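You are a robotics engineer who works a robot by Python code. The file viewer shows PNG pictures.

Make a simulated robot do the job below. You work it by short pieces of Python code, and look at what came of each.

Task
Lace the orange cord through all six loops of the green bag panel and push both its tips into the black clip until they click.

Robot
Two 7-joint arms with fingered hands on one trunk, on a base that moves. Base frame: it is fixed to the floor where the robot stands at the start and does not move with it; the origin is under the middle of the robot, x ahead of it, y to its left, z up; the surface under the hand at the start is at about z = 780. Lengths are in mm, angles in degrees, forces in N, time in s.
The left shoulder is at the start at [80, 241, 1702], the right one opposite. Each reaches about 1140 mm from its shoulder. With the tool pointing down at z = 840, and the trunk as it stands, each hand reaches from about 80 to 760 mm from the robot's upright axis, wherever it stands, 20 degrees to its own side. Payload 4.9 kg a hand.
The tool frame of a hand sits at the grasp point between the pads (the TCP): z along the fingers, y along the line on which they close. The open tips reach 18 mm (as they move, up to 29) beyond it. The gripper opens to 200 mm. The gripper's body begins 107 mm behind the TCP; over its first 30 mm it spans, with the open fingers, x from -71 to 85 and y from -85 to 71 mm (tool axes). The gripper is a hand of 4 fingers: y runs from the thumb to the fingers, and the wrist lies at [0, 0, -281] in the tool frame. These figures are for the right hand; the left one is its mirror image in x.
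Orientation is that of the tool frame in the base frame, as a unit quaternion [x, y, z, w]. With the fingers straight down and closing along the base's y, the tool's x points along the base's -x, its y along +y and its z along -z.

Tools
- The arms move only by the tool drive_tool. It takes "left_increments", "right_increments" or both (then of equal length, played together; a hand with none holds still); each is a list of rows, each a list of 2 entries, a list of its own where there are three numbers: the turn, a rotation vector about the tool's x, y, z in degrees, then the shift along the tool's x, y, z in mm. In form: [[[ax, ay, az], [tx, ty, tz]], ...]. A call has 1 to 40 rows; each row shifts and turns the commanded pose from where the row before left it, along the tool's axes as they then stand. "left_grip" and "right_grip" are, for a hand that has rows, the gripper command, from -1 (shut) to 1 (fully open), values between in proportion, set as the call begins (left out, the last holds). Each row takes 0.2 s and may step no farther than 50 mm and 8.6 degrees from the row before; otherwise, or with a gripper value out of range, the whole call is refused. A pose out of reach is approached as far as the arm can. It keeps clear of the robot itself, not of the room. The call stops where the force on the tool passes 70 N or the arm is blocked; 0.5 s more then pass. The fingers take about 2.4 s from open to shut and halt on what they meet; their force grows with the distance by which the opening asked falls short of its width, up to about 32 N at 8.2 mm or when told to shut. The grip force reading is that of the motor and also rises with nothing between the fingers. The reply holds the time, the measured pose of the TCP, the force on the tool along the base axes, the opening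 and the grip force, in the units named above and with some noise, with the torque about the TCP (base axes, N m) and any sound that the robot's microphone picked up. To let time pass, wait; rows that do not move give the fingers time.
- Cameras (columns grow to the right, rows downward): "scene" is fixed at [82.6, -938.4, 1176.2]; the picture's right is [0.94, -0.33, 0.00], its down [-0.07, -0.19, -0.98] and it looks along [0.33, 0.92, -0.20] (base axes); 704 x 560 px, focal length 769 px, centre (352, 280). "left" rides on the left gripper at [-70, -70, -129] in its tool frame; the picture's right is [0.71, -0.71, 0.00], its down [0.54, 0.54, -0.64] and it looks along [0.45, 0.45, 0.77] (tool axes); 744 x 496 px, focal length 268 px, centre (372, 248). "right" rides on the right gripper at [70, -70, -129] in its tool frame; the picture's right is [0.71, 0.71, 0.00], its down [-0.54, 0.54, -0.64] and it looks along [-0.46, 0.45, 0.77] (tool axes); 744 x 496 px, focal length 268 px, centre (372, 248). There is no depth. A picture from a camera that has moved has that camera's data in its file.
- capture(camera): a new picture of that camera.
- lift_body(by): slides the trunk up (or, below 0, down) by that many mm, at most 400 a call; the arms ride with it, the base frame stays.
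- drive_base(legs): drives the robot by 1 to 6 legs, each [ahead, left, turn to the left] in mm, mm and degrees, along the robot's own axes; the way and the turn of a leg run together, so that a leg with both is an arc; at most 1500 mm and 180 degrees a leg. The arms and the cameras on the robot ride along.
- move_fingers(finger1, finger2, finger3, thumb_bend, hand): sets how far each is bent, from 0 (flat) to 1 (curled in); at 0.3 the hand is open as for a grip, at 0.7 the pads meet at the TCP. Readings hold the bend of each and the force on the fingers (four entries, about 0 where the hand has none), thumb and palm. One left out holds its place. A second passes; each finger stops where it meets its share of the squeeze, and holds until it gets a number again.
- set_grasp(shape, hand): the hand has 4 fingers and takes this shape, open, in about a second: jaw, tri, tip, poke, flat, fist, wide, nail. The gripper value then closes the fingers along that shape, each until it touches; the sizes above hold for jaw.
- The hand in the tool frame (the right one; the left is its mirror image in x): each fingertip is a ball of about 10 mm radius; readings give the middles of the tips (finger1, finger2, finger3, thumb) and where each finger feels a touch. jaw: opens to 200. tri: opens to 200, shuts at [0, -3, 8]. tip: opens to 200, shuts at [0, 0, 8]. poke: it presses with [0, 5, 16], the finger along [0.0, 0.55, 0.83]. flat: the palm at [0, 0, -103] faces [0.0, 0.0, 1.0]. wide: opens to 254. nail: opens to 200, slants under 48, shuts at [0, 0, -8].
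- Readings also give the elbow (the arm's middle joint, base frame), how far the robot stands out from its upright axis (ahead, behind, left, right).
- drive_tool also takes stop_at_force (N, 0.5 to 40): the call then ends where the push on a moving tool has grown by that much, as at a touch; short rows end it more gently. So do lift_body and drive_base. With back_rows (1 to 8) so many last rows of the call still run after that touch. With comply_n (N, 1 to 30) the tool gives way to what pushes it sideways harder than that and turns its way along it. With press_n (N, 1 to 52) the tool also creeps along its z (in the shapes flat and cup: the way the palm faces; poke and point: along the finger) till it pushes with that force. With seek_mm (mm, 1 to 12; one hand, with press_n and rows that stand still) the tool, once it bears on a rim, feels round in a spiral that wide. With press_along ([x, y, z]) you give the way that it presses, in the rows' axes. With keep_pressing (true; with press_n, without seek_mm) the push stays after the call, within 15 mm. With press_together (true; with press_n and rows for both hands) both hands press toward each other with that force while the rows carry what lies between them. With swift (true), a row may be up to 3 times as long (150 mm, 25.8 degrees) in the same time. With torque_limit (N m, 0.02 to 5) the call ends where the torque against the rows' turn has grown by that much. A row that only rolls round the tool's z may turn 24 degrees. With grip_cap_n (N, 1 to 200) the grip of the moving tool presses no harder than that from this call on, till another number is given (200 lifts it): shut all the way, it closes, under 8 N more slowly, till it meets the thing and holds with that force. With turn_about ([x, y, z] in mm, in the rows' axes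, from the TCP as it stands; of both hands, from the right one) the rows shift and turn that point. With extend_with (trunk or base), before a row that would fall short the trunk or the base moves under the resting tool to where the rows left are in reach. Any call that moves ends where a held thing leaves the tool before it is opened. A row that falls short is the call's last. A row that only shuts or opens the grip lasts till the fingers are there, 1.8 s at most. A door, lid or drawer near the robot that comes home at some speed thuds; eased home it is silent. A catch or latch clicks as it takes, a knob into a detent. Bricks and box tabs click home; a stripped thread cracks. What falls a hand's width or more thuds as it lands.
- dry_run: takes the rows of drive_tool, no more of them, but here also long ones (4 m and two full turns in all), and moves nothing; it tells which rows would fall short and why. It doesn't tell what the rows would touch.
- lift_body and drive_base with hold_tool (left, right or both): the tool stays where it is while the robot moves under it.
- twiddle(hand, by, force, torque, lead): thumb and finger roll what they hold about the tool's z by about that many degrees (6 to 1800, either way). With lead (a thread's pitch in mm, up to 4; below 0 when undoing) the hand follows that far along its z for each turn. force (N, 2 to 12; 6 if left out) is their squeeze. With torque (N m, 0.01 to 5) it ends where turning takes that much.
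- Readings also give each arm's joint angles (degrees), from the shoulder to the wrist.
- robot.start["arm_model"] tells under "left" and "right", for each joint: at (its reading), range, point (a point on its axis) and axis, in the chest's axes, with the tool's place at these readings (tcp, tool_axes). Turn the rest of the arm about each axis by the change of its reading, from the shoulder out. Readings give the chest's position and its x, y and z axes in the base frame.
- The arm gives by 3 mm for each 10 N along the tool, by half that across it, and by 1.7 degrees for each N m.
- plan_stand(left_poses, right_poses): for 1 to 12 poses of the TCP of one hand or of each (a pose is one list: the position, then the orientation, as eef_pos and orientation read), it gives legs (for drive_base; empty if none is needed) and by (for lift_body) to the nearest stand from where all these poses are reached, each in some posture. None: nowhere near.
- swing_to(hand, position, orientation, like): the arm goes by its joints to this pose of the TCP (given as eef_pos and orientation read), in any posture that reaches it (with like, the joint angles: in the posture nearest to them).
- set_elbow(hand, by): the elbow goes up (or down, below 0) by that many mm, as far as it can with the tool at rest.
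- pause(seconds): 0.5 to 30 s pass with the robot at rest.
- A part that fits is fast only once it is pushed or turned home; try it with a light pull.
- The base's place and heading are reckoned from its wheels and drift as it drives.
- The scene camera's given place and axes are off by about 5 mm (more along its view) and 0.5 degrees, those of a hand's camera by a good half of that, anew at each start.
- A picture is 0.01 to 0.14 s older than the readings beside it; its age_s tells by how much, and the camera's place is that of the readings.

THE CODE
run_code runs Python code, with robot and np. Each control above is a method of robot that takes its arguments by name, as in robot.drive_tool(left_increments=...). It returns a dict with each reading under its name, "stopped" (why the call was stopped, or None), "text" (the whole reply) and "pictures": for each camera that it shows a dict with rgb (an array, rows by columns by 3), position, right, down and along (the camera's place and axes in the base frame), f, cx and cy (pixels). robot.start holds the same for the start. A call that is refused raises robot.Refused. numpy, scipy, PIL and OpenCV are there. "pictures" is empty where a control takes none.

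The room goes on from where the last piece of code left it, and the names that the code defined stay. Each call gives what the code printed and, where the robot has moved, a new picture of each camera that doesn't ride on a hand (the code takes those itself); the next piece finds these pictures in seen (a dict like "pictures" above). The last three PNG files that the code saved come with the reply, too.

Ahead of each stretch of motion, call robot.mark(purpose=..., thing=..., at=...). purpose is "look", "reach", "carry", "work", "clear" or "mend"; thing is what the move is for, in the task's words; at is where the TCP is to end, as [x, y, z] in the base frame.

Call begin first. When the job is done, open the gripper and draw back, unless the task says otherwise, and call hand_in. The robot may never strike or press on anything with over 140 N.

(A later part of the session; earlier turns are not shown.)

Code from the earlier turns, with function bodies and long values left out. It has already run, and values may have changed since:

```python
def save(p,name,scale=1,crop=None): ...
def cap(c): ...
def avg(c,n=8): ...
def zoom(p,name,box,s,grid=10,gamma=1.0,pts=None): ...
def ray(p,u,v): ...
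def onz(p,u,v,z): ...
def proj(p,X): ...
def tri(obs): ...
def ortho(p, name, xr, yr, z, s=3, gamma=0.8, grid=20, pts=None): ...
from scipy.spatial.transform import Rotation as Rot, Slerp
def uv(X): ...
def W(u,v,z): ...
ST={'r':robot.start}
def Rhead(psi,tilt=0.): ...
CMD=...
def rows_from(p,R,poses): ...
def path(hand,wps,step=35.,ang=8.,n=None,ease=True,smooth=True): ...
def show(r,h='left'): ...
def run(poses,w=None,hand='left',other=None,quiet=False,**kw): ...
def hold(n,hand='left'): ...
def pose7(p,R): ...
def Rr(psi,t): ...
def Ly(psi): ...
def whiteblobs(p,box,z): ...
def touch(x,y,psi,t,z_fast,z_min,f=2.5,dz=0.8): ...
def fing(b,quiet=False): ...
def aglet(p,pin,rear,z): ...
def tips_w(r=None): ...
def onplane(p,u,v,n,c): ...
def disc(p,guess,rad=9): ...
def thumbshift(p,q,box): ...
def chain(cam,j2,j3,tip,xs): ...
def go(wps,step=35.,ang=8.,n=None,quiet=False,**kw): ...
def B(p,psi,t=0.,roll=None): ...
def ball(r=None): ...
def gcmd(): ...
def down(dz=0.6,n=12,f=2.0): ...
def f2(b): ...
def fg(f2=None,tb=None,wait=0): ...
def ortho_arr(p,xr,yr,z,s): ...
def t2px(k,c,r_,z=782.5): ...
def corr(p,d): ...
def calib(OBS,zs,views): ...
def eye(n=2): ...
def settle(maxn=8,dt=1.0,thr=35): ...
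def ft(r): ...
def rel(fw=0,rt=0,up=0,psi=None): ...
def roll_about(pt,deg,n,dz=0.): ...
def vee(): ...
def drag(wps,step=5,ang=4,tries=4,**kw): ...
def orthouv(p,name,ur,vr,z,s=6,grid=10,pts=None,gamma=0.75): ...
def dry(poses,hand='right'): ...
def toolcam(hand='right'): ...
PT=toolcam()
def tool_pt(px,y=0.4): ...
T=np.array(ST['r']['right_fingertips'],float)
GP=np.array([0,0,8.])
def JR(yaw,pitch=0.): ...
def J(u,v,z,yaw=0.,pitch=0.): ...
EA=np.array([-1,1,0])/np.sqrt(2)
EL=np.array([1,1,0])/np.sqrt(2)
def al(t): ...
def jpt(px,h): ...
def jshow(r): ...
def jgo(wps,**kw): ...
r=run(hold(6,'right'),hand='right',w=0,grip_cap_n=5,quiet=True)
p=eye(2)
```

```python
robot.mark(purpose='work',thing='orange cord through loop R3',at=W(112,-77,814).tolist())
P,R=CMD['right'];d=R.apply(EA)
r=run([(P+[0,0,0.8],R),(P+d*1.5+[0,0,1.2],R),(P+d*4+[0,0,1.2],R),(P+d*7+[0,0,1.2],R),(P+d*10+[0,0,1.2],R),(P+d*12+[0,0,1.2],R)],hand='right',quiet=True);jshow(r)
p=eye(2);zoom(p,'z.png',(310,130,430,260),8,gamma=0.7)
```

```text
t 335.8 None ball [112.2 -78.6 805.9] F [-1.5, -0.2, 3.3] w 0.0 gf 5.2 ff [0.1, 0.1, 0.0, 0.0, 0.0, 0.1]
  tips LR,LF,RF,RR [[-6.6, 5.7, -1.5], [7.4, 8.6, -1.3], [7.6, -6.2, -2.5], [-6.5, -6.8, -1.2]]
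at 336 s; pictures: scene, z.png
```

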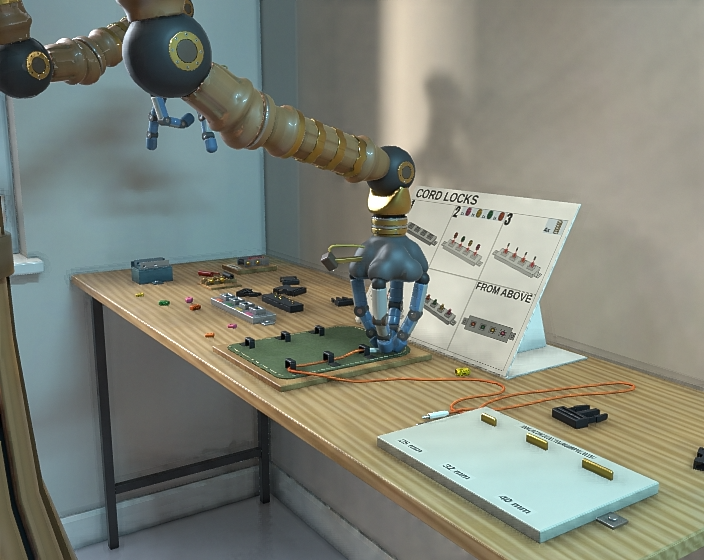

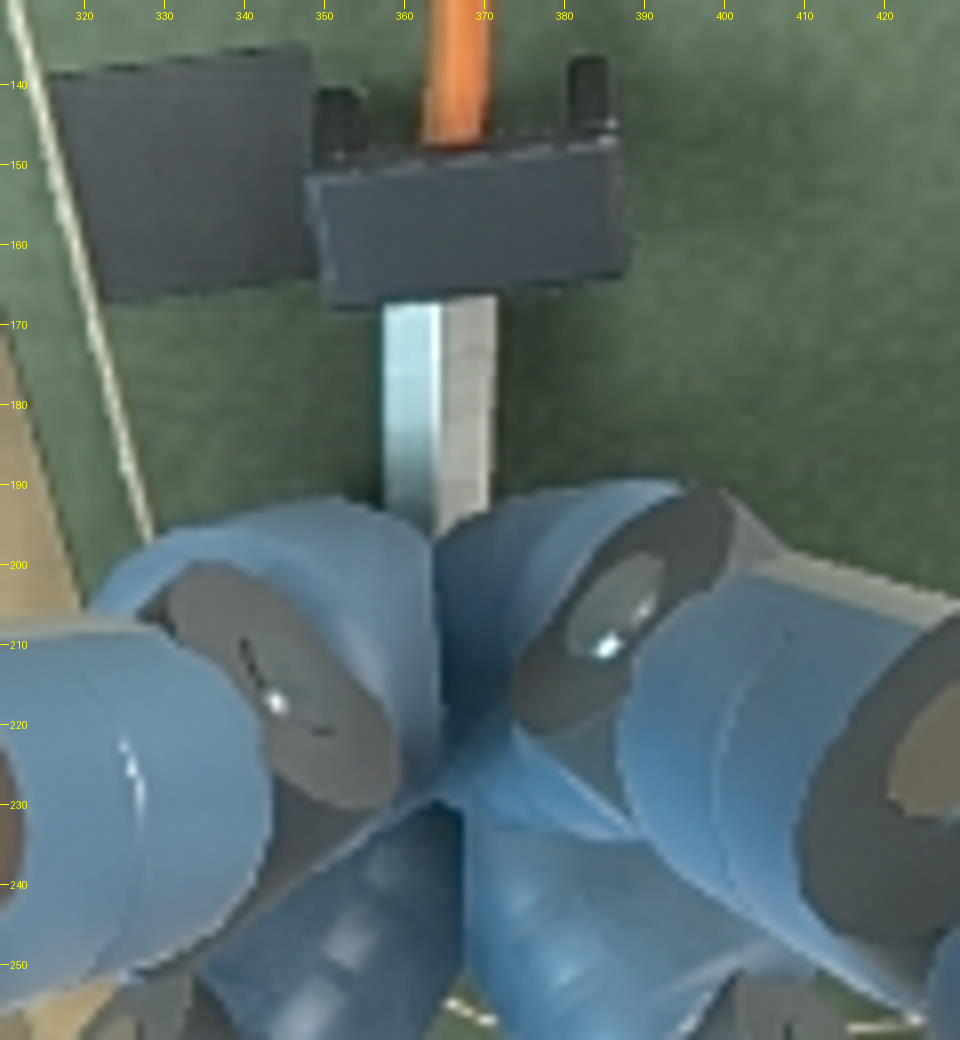

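```python
print([jpt(q,-9.7) for q in [(366,147.5),(364.5,166.5),(364,195)]], jpt((385,137),-13.7))
s=avg('scene',6);zoom(s,'s.png',(345,320,415,365),16,gamma=0.7,grid=5)
r=robot.pause(seconds=0.5);ST['r']=r;jshow(r)
```

```text
[array([-46.6,  -0.2,  -9.7]), array([-36. ,  -1.2,  -9.7]), array([-18.1,  -1.7,  -9.7])] [-50.8  10.  -13.7]
t 336.3 None ball [112.1 -78.6 805.9] F [-0.2, 0.6, 2.3] w 0.0 gf 4.9 ff [0.0, 0.1, 0.0, 0.0, 0.1, 0.0]
  tips LR,LF,RF,RR [[-6.6, 5.7, -1.5], [7.5, 9.5, -2.4], [7.6, -6.2, -2.5], [-6.5, -6.8, -1.2]]
at 336 s; pictures: scene, s.png
```

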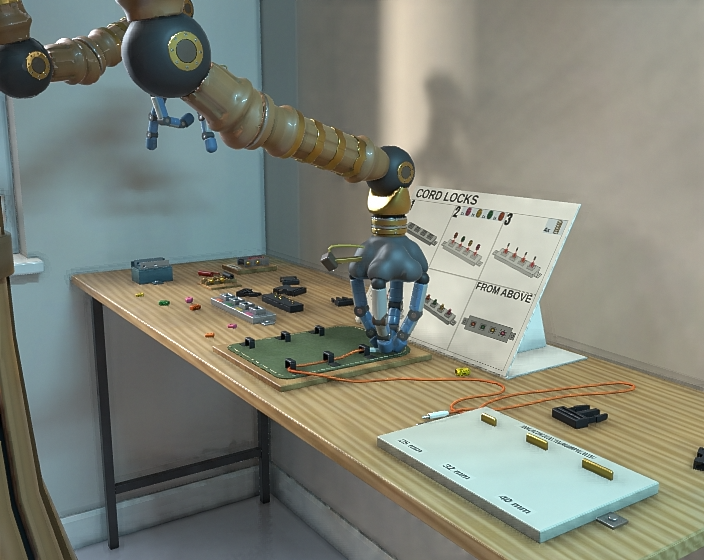

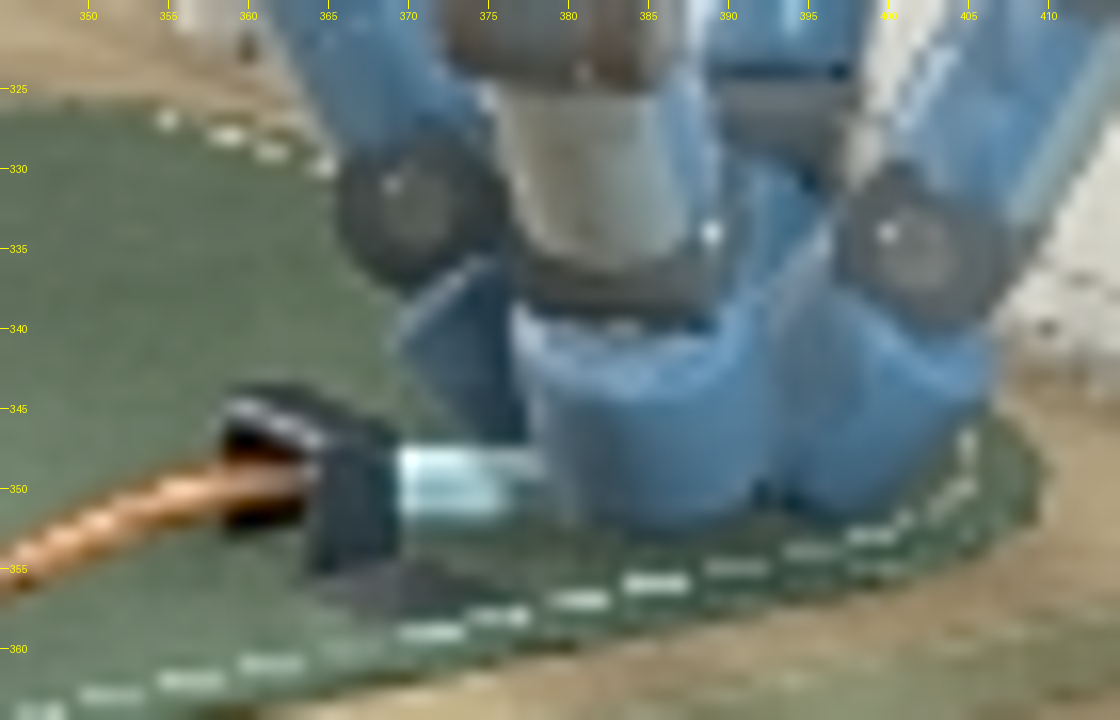

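```python
robot.mark(purpose='mend',thing='tip of the orange cord beyond loop R3',at=W(101,-77,813).tolist())
P,R=CMD['right']
r=run([(P,R)]*3,hand='right',w=22,quiet=True)
r=jgo([J(101.5,-77,806.5,-7)],step=4)
p=eye(2);zoom(p,'z.png',(310,150,430,280),8,gamma=0.7);orthouv(p,'o.png',(40,130),(-120,-30),796,s=8,pts=[ball()])
```

```text
t 338.7 None ball [101.9 -78.4 806.8] F [0.0, 0.4, -0.3] w 21.3 gf 0.1 ff [0.0, 0.0, 0.0, 0.0, 0.0, 0.0]
  tips LR,LF,RF,RR [[-14.2, 14.1, 0.5], [14.2, 15.1, 0.9], [14.0, -13.4, 0.9], [-13.7, -14.4, 0.0]]
at 339 s; pictures: scene, z.png, o.png
```

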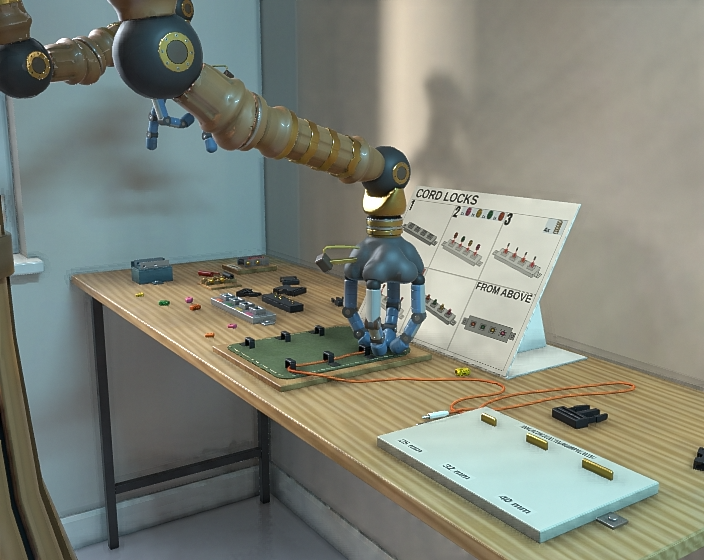

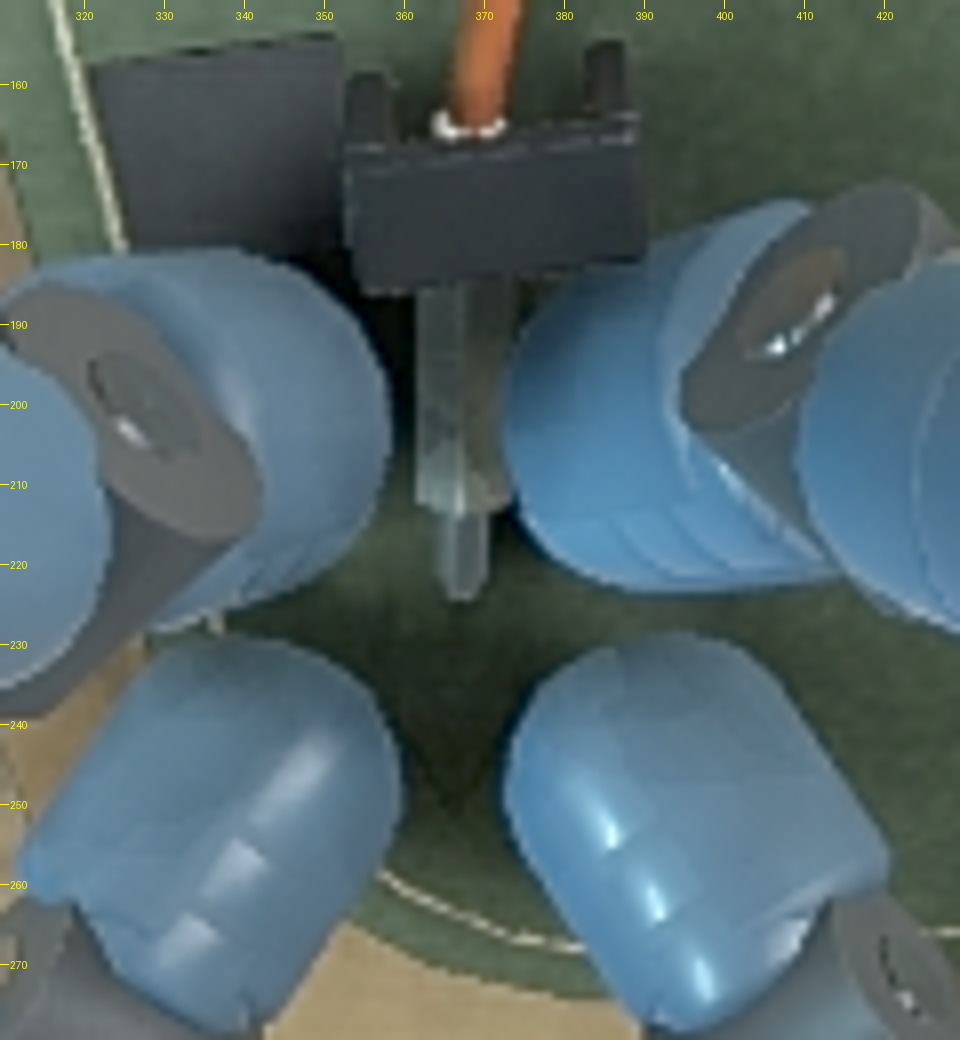

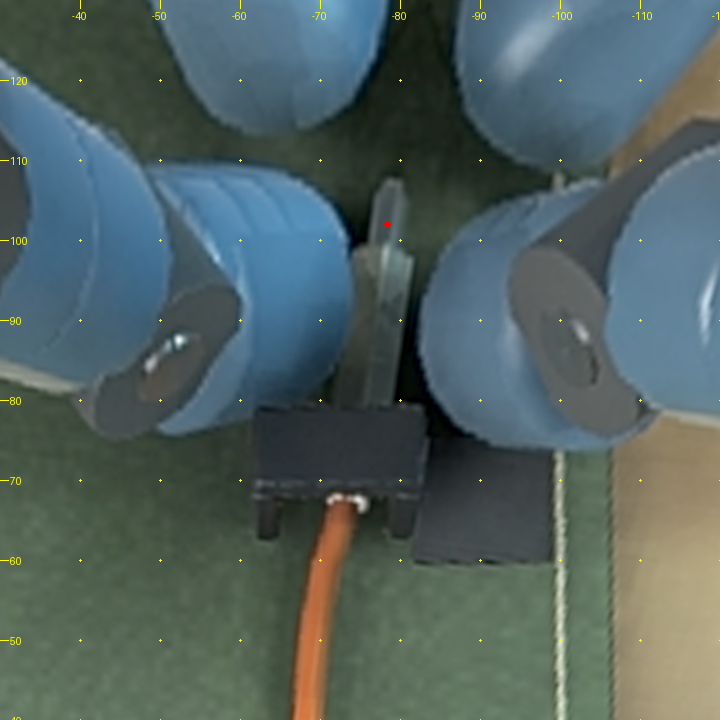

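```python
r=jgo([J(99.8,-77.0,804.5,-7)],step=1.5)
r=run(hold(5,'right'),hand='right',press_n=2,quiet=True);jshow(r)
r=run(hold(4,'right'),hand='right',w=11,grip_cap_n=6,quiet=True);jshow(r)
p=eye(2);zoom(p,'z.png',(310,150,430,280),8,gamma=0.7)
```

```text
t 339.6 None ball [102.  -78.  804.4] F [0.0, 0.5, 1.9] w 21.4 gf 0.1 ff [0.3, 0.1, 0.0, 0.0, 0.8, 0.0]
  tips LR,LF,RF,RR [[-14.2, 14.1, 0.5], [14.2, 15.1, 0.9], [14.0, -13.4, 0.9], [-13.7, -14.4, 0.0]]
  touch [[-14.5, 11.0, -12.3], None, None, [-13.6, -15.7, -10.3]]
t 341.0 None ball [101.8 -78.2 804.3] F [-0.5, 0.8, 5.2] w 22.1 gf 0.2 ff [0.0, 0.2, 0.1, 0.0, 5.0, 0.0]
  tips LR,LF,RF,RR [[-15.0, 15.0, 0.3], [14.2, 13.6, -0.1], [14.8, -14.7, 0.3], [-13.7, -14.4, 0.0]]
  touch [None, None, None, [-14.6, -16.9, -11.0]]
t 342.0 None ball [100.7 -78.3 802.3] F [-0.5, 0.0, 1.2] w 13.4 gf 4.1 ff [3.5, 0.0, 0.0, 0.1, 3.4, 0.1]
  tips LR,LF,RF,RR [[-9.1, 8.9, 2.1], [7.9, 7.8, 1.9], [8.6, -8.3, 2.0], [-9.5, -9.3, 2.0]]
  touch [[-5.9, 4.9, -1.0], None, None, [-6.2, -3.7, -2.4]]
at 342 s; pictures: scene, z.png
```

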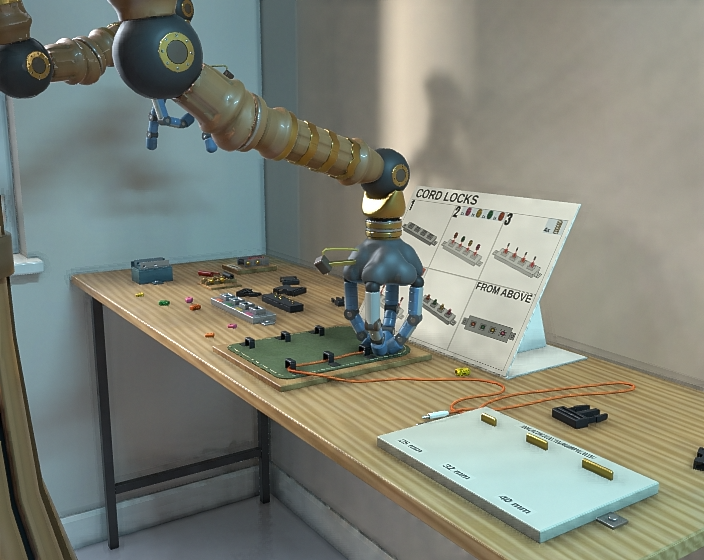

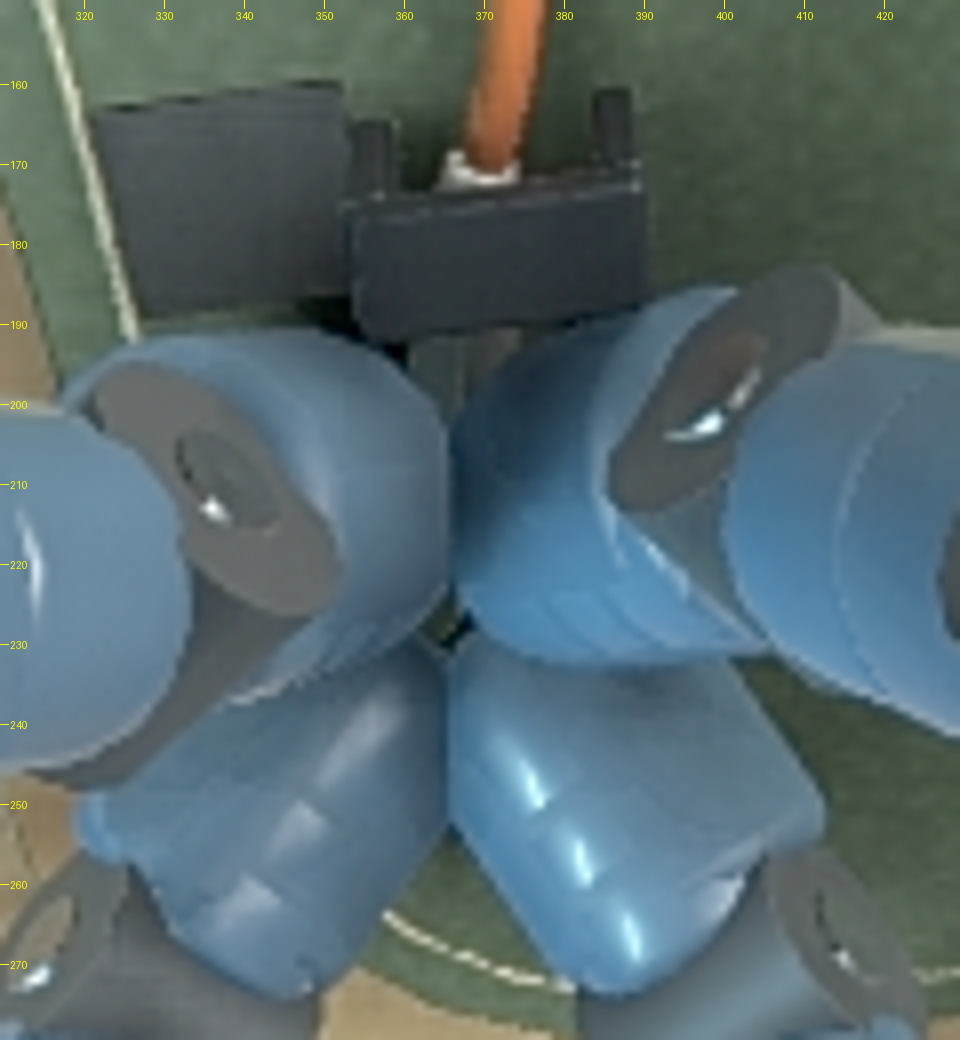

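```python
robot.mark(purpose='work',thing='orange cord through loop R3',at=W(114,-77,811).tolist())
P,R=CMD['right'];d=R.apply(EA)
r=run([(P+d*k+[0,0,0.4],R) for k in (1,3,6,9,12)],hand='right',quiet=True);jshow(r)
p=eye(2);zoom(p,'z.png',(310,130,430,260),8,gamma=0.7)
```

```text
t 343.5 None ball [112.5 -79.6 805.1] F [-1.3, -0.8, 2.5] w 12.6 gf 6.3 ff [3.2, 0.1, 0.1, 0.0, 3.7, 0.0]
  tips LR,LF,RF,RR [[-9.1, 8.9, 2.1], [8.1, 7.6, 1.5], [8.6, -8.3, 2.0], [-9.5, -9.3, 2.0]]
  touch [[-6.2, 4.7, -1.6], None, None, [-6.9, -4.2, -0.7]]
at 343 s; pictures: scene, z.png
```

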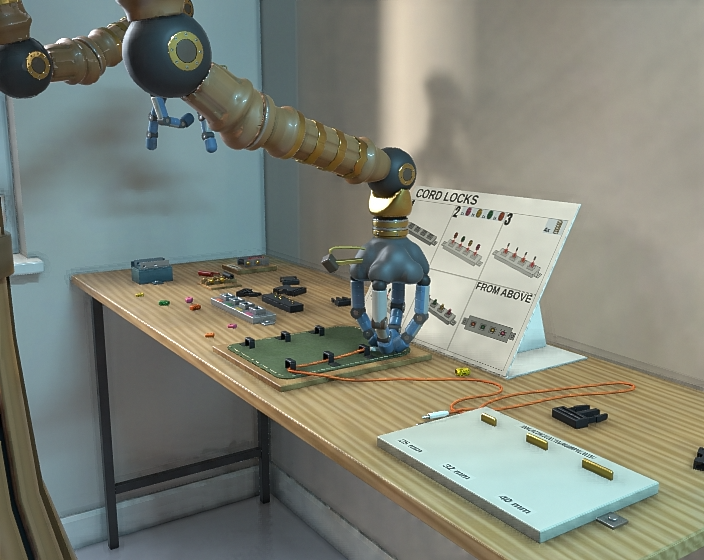

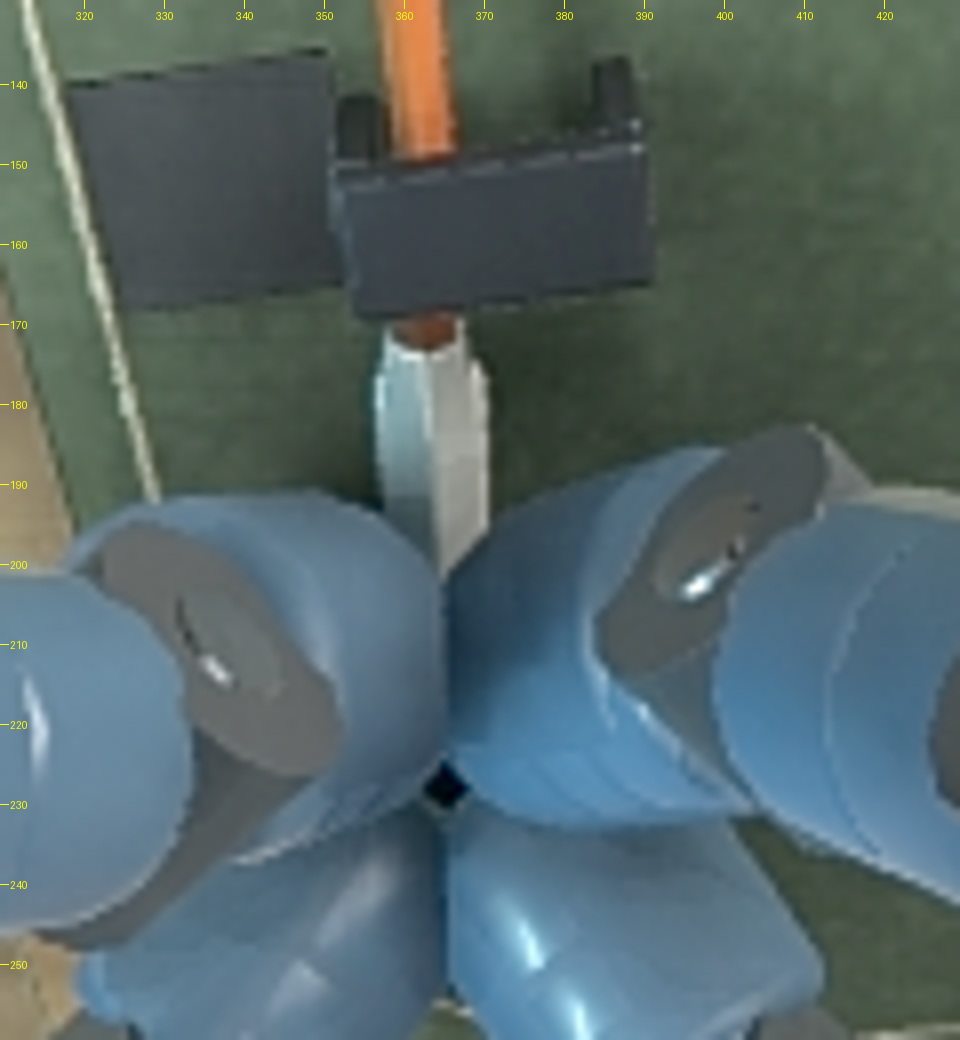

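```python
robot.mark(purpose='work',thing='orange cord through loop R3',at=W(150,-75,811).tolist())
z=CMD['right'][0][2]-8
r=jgo([J(125,-78,z+0.3,-3),J(150,-75,z+0.3,0)],step=4)
p=eye(2);zoom(p,'z.png',(300,90,440,290),6,gamma=0.7)
```

```text
t 345.0 stopped in row 6 (right hand): the held thing left the tool; the commanded pose is now the measured one ball [125.7 -78.4 804.4] F [-0.1, 0.4, 0.6] w 11.7 gf 0.1 ff [0.5, 0.0, 0.0, 0.1, 0.3, 0.0]
  tips LR,LF,RF,RR [[-9.5, 11.2, -0.1], [11.2, 10.9, -0.2], [10.8, -10.5, 0.7], [-11.4, -10.8, -0.1]]
  touch [[-10.6, 7.5, -10.1], None, None, None]
at 345 s; pictures: scene, z.png
```

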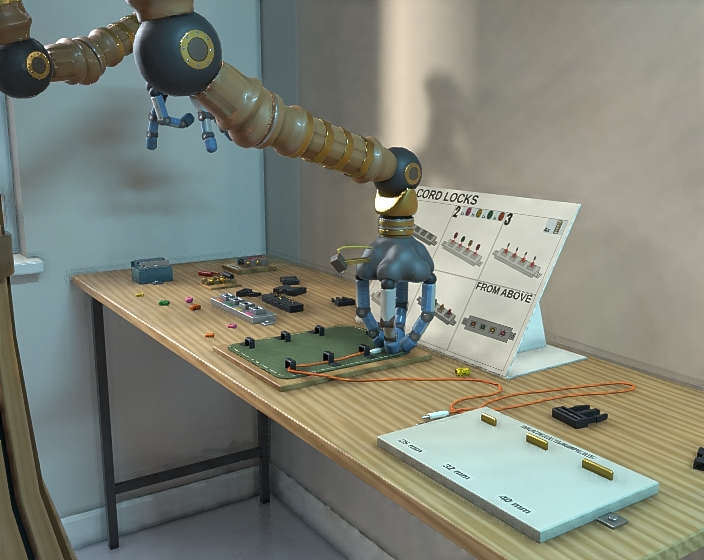

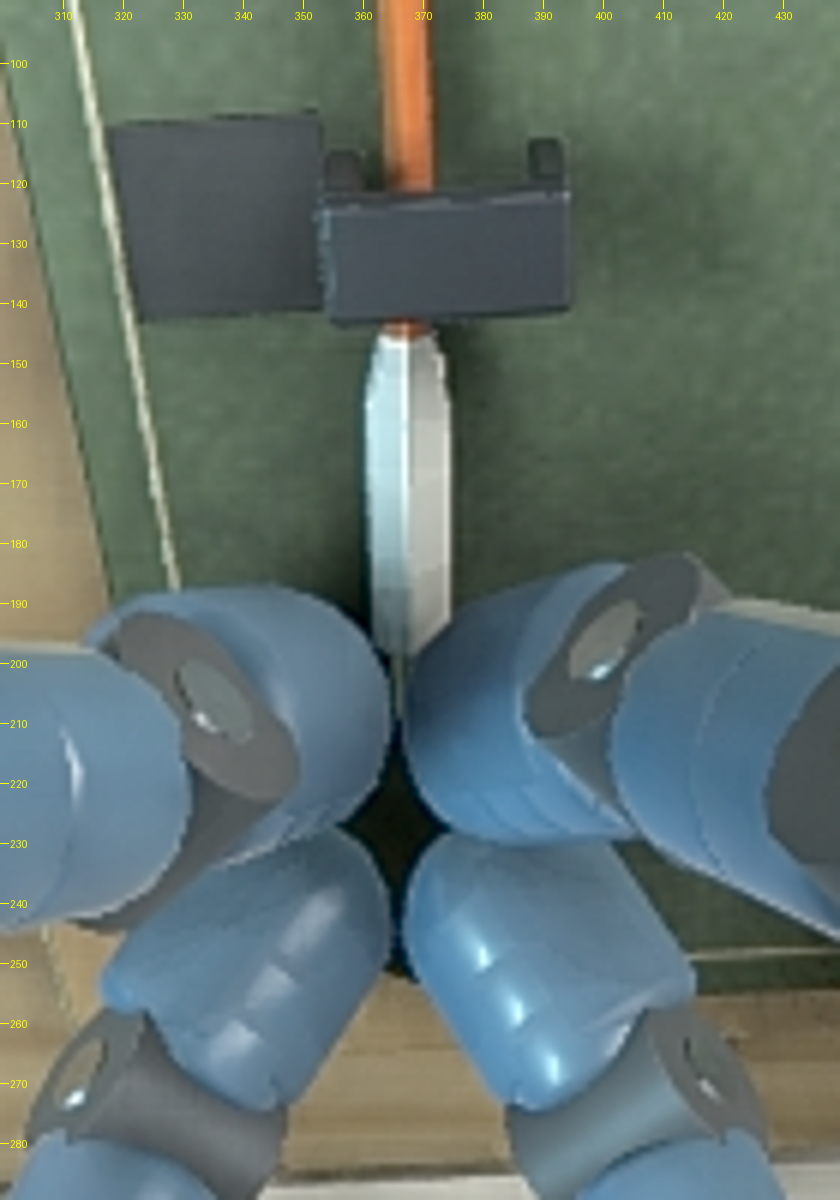

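```python
s=avg('scene',6);zoom(s,'s.png',(260,320,650,440),4,gamma=0.7);zoom(s,'s2.png',(270,335,350,390),16,gamma=0.7,grid=5)
p=eye(2);save(p,'r.png',2)
```

```text
at 345 s; pictures: s.png, s2.png, r.png
```

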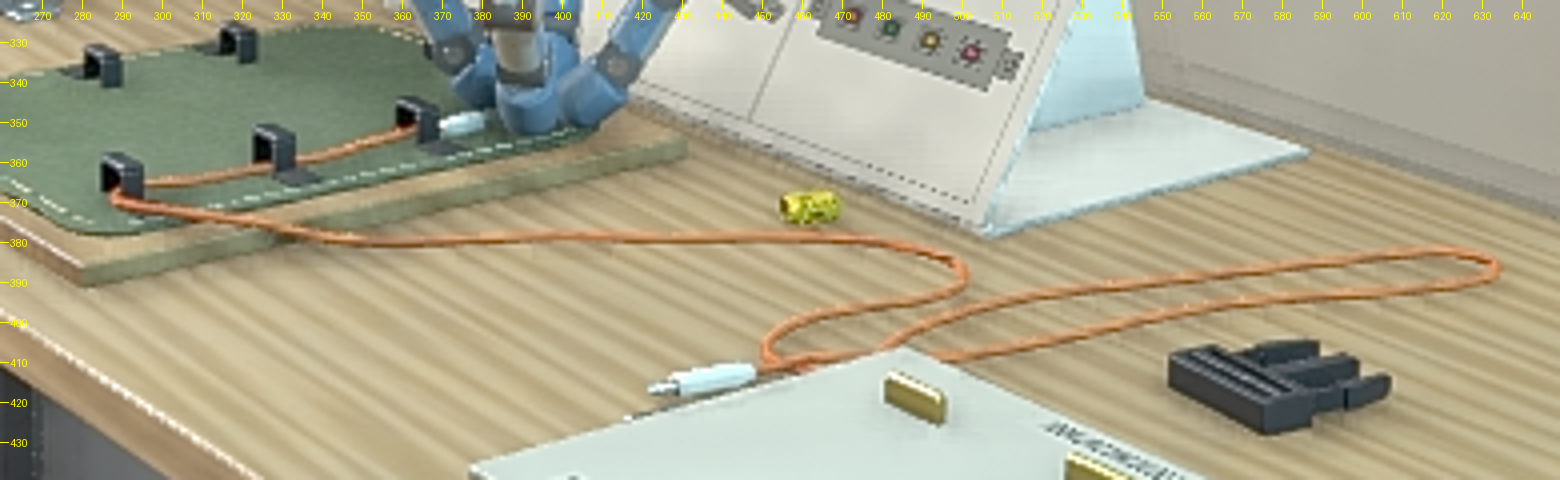

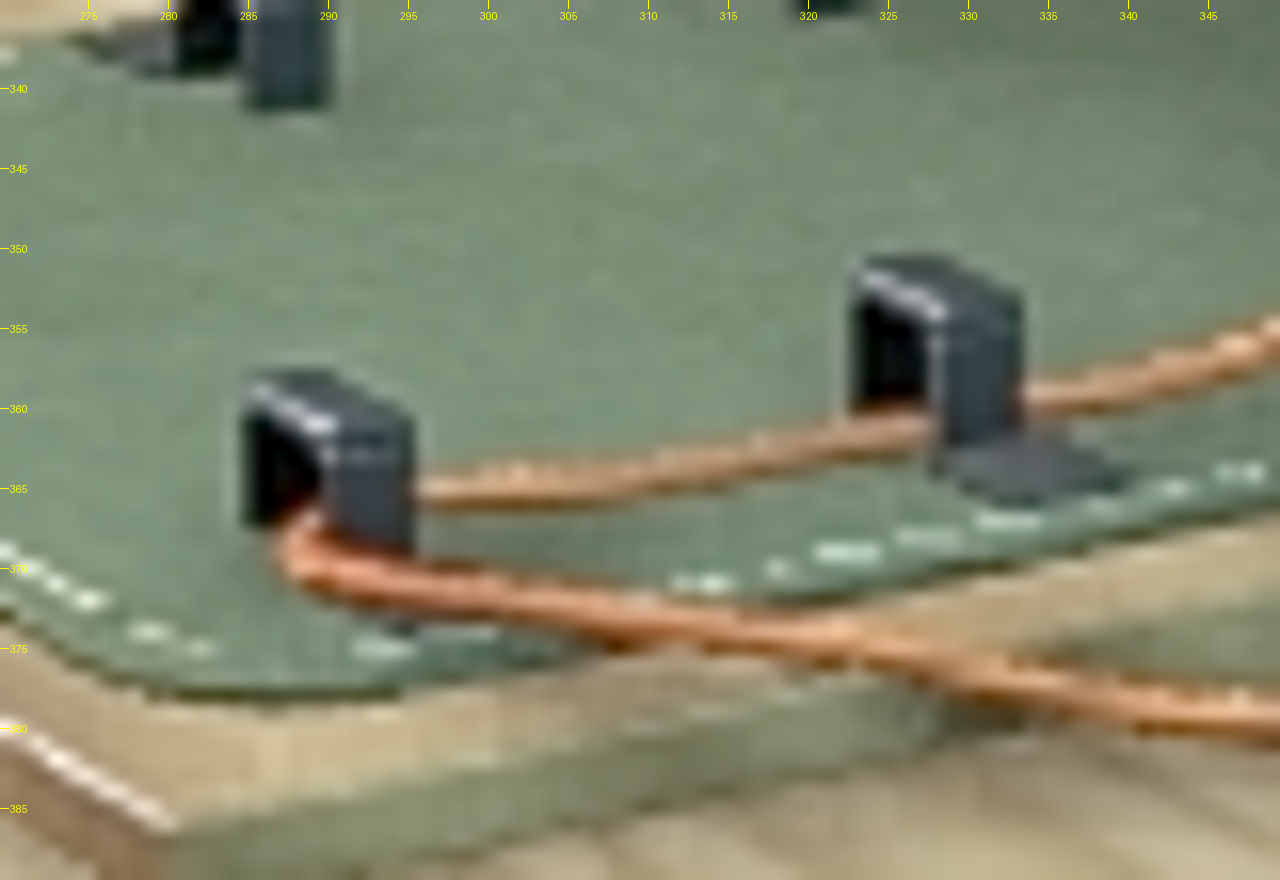

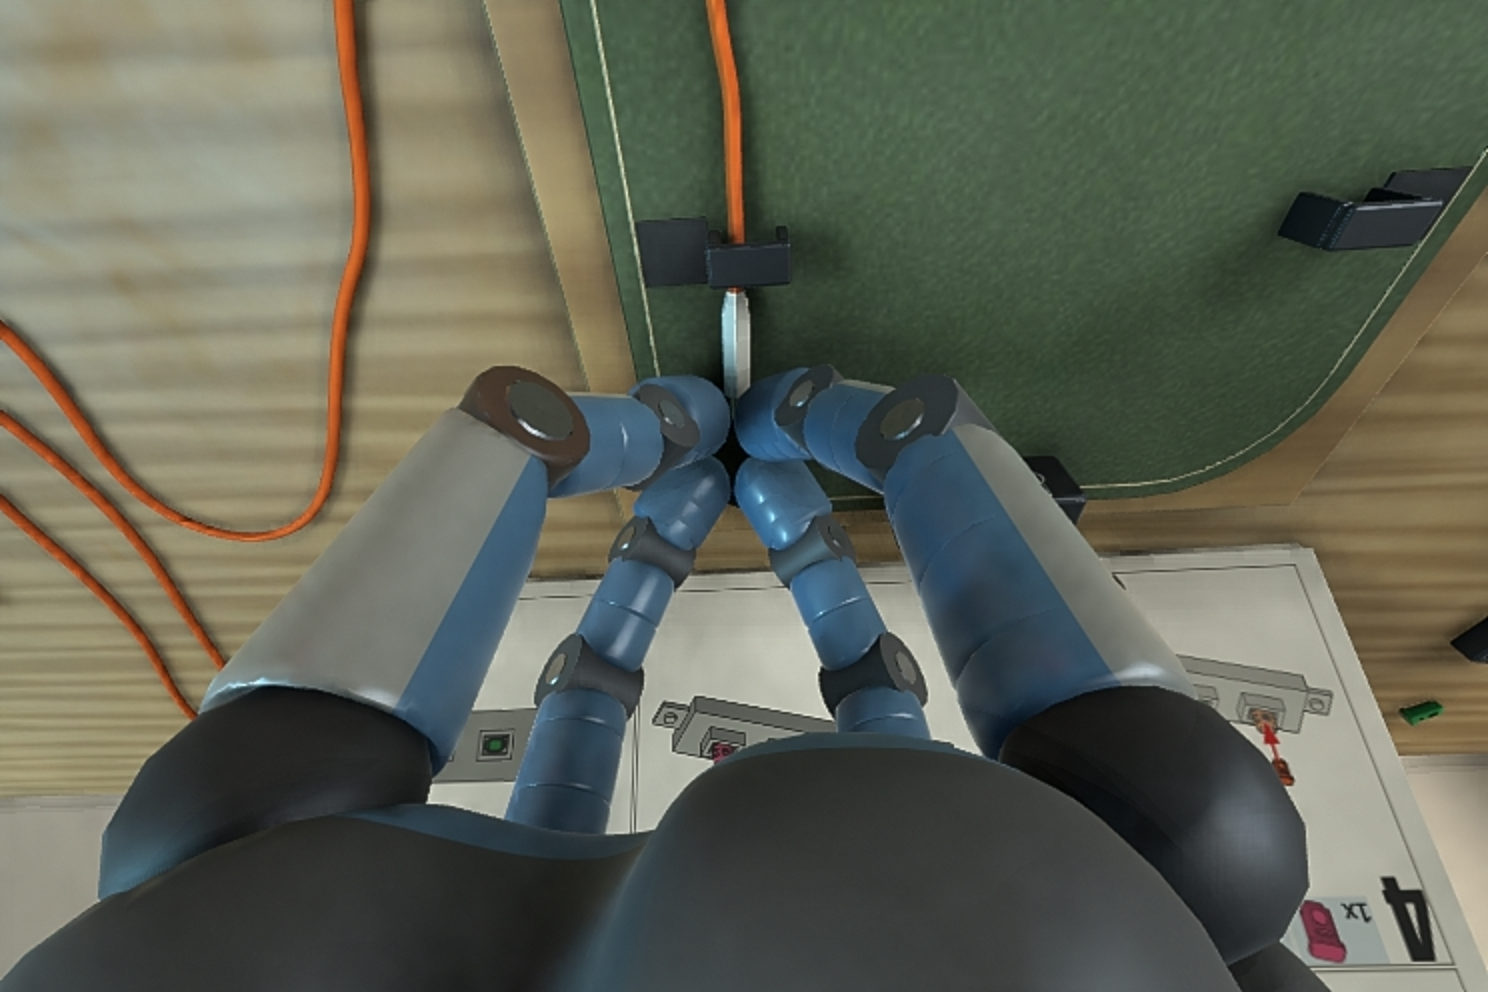

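```python
a=jpt((366.5,145),-8);b=jpt((366,197),-8);print(a,b)
robot.mark(purpose='mend',thing='tip of the orange cord beyond loop R3',at=W(97,-77,812).tolist())
P,R=CMD['right'];d=R.apply(EA)
r=run([(P+[0,0,0.5],R),(P-d*3+[0,0,1],R),(P-d*12+[0,0,1],R),(P-d*21+[0,0,1],R),(P+d*(a[0]+18)+[0,0,0.6],R),(P+d*(a[0]+18),R)],hand='right',w=19,quiet=True);jshow(r)
p=eye(2);zoom(p,'z.png',(310,150,430,280),8,gamma=0.6)
```

```text
[-48.5   0.1  -8. ] [-17.7  -0.5  -8. ]
t 346.9 None ball [ 95.8 -75.7 805.4] F [2.8, 1.8, 2.0] w 19.8 gf 0.0 ff [3.1, 0.0, 0.0, 0.0, 0.4, 0.0]
  tips LR,LF,RF,RR [[-11.4, 13.6, 0.8], [13.2, 13.5, 0.2], [12.8, -14.1, -0.2], [-13.1, -13.2, 0.2]]
  touch [[-23.1, 13.4, 4.5], None, None, [-18.7, -11.0, -11.6]]
at 347 s; pictures: scene, z.png
```

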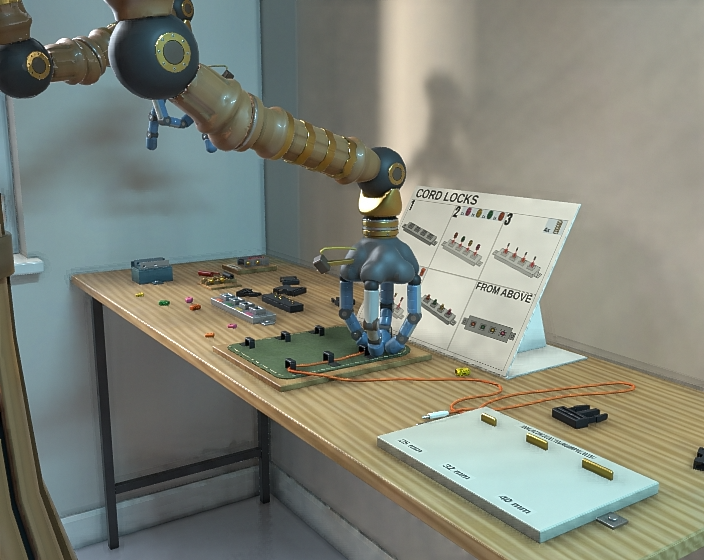

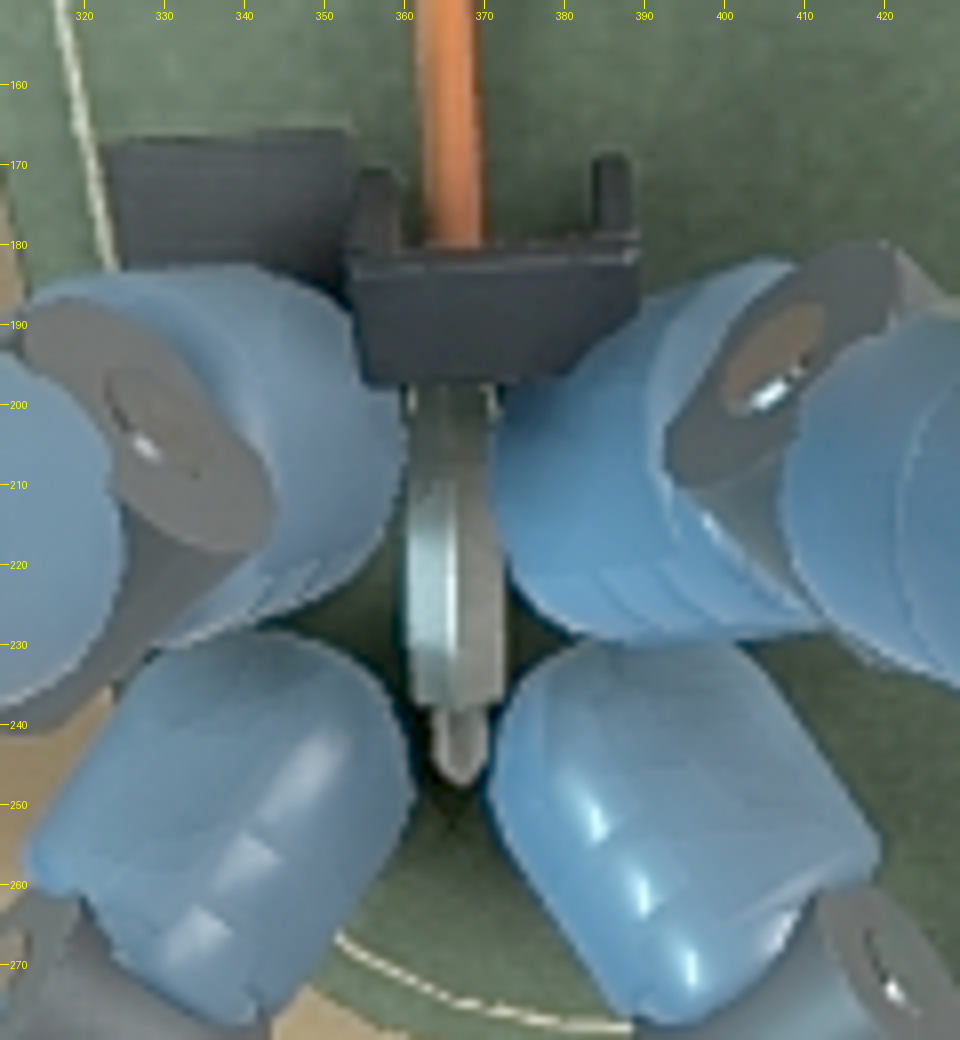

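```python
r=run(hold(4,'right'),hand='right',w=10,grip_cap_n=8,quiet=True);jshow(r)
p=eye(1);zoom(p,'z0.png',(310,150,430,280),6,gamma=0.6)
P,R=CMD['right'];d=R.apply(EA)
r=run([(P+d*k+[0,0,0.6],R) for k in (1.5,4,7,10,13,15)],hand='right',quiet=True);jshow(r)
p=eye(2);zoom(p,'z.png',(310,130,430,280),7,gamma=0.6)
```

```text
t 348.3 None ball [ 94.3 -75.3 804.6] F [-1.0, 0.6, 0.9] w 15.0 gf 5.9 ff [0.0, 0.1, 2.8, 0.1, 1.8, 0.0]
  tips LR,LF,RF,RR [[-7.1, 8.8, 1.5], [9.5, 9.4, 1.6], [8.6, -9.5, 2.3], [-9.5, -10.2, 2.0]]
  touch [None, None, [6.6, -4.8, -3.3], [-5.9, -4.9, -1.0]]
t 350.0 None ball [109.7 -78.3 804.4] F [0.0, -0.1, -0.1] w 15.0 gf 5.5 ff [0.0, 0.1, 2.7, 0.0, 2.0, 0.1]
  tips LR,LF,RF,RR [[-8.6, 7.8, 1.4], [9.5, 9.4, 1.6], [7.9, -8.8, 2.2], [-9.5, -10.2, 2.0]]
  touch [None, None, [5.6, -5.2, -3.4], [-6.5, -5.2, -0.8]]
at 350 s; pictures: scene, z0.png, z.png
```

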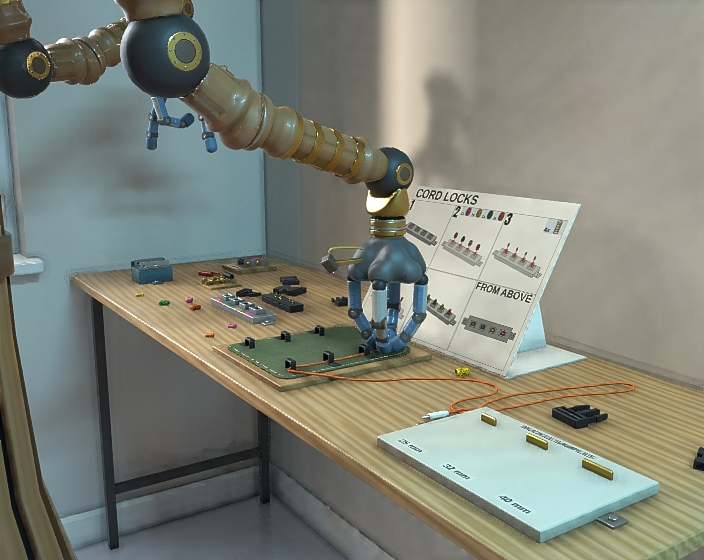

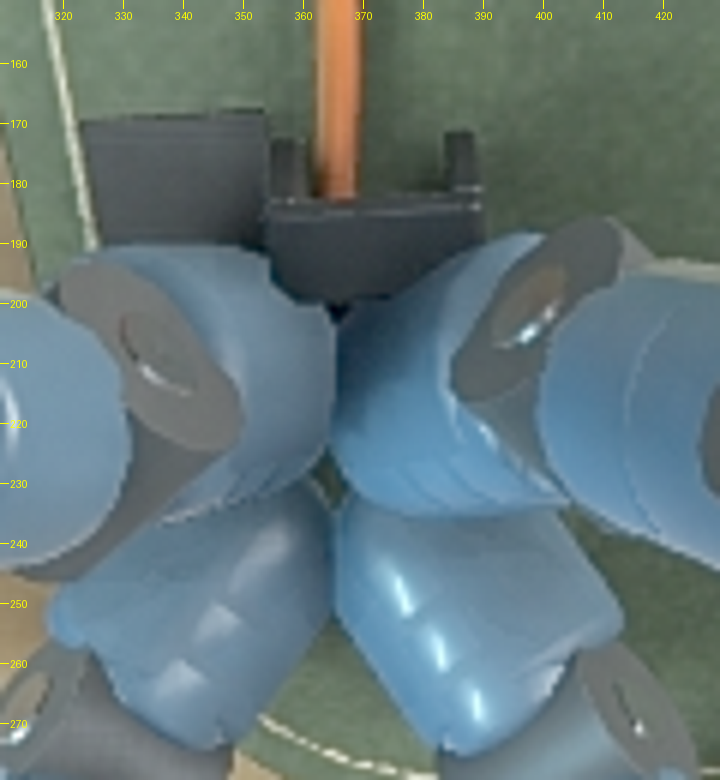

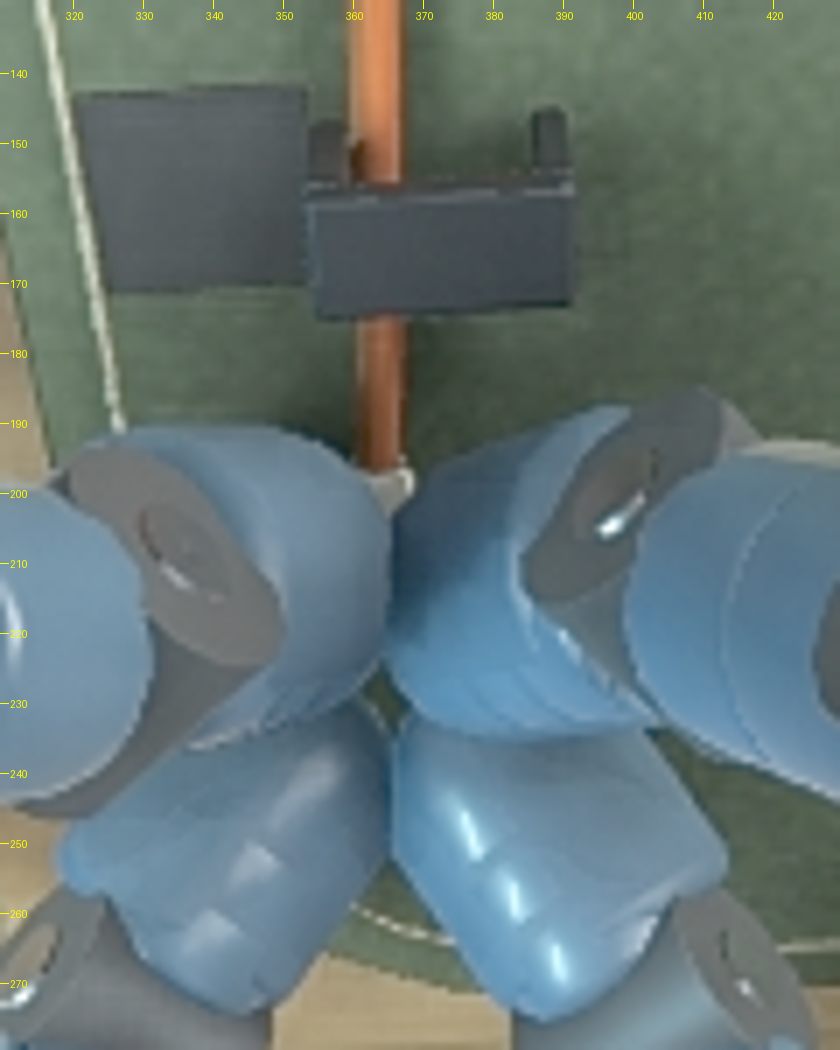

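```python
robot.mark(purpose='work',thing='orange cord through loop R3',at=W(135,-76,817).tolist())
r=jgo([J(116,-78,806.5,-2),J(134,-75,810,0)],step=4)
p=eye(2);zoom(p,'z.png',(300,110,440,280),6,gamma=0.6);s=avg('scene',4);zoom(s,'s.png',(345,315,425,365),14,gamma=0.7,grid=5)
```

```text
t 352.7 None ball [134.4 -73.4 810.2] F [-0.5, -1.1, -0.2] w 15.0 gf 5.7 ff [0.0, 0.1, 2.7, 0.0, 2.0, 0.0]
  tips LR,LF,RF,RR [[-8.6, 7.8, 1.4], [9.5, 9.4, 1.6], [7.9, -8.8, 2.2], [-9.5, -10.2, 2.0]]
  touch [None, None, [5.8, -5.4, -2.8], [-6.4, -5.1, -1.0]]
at 353 s; pictures: scene, z.png, s.png
```

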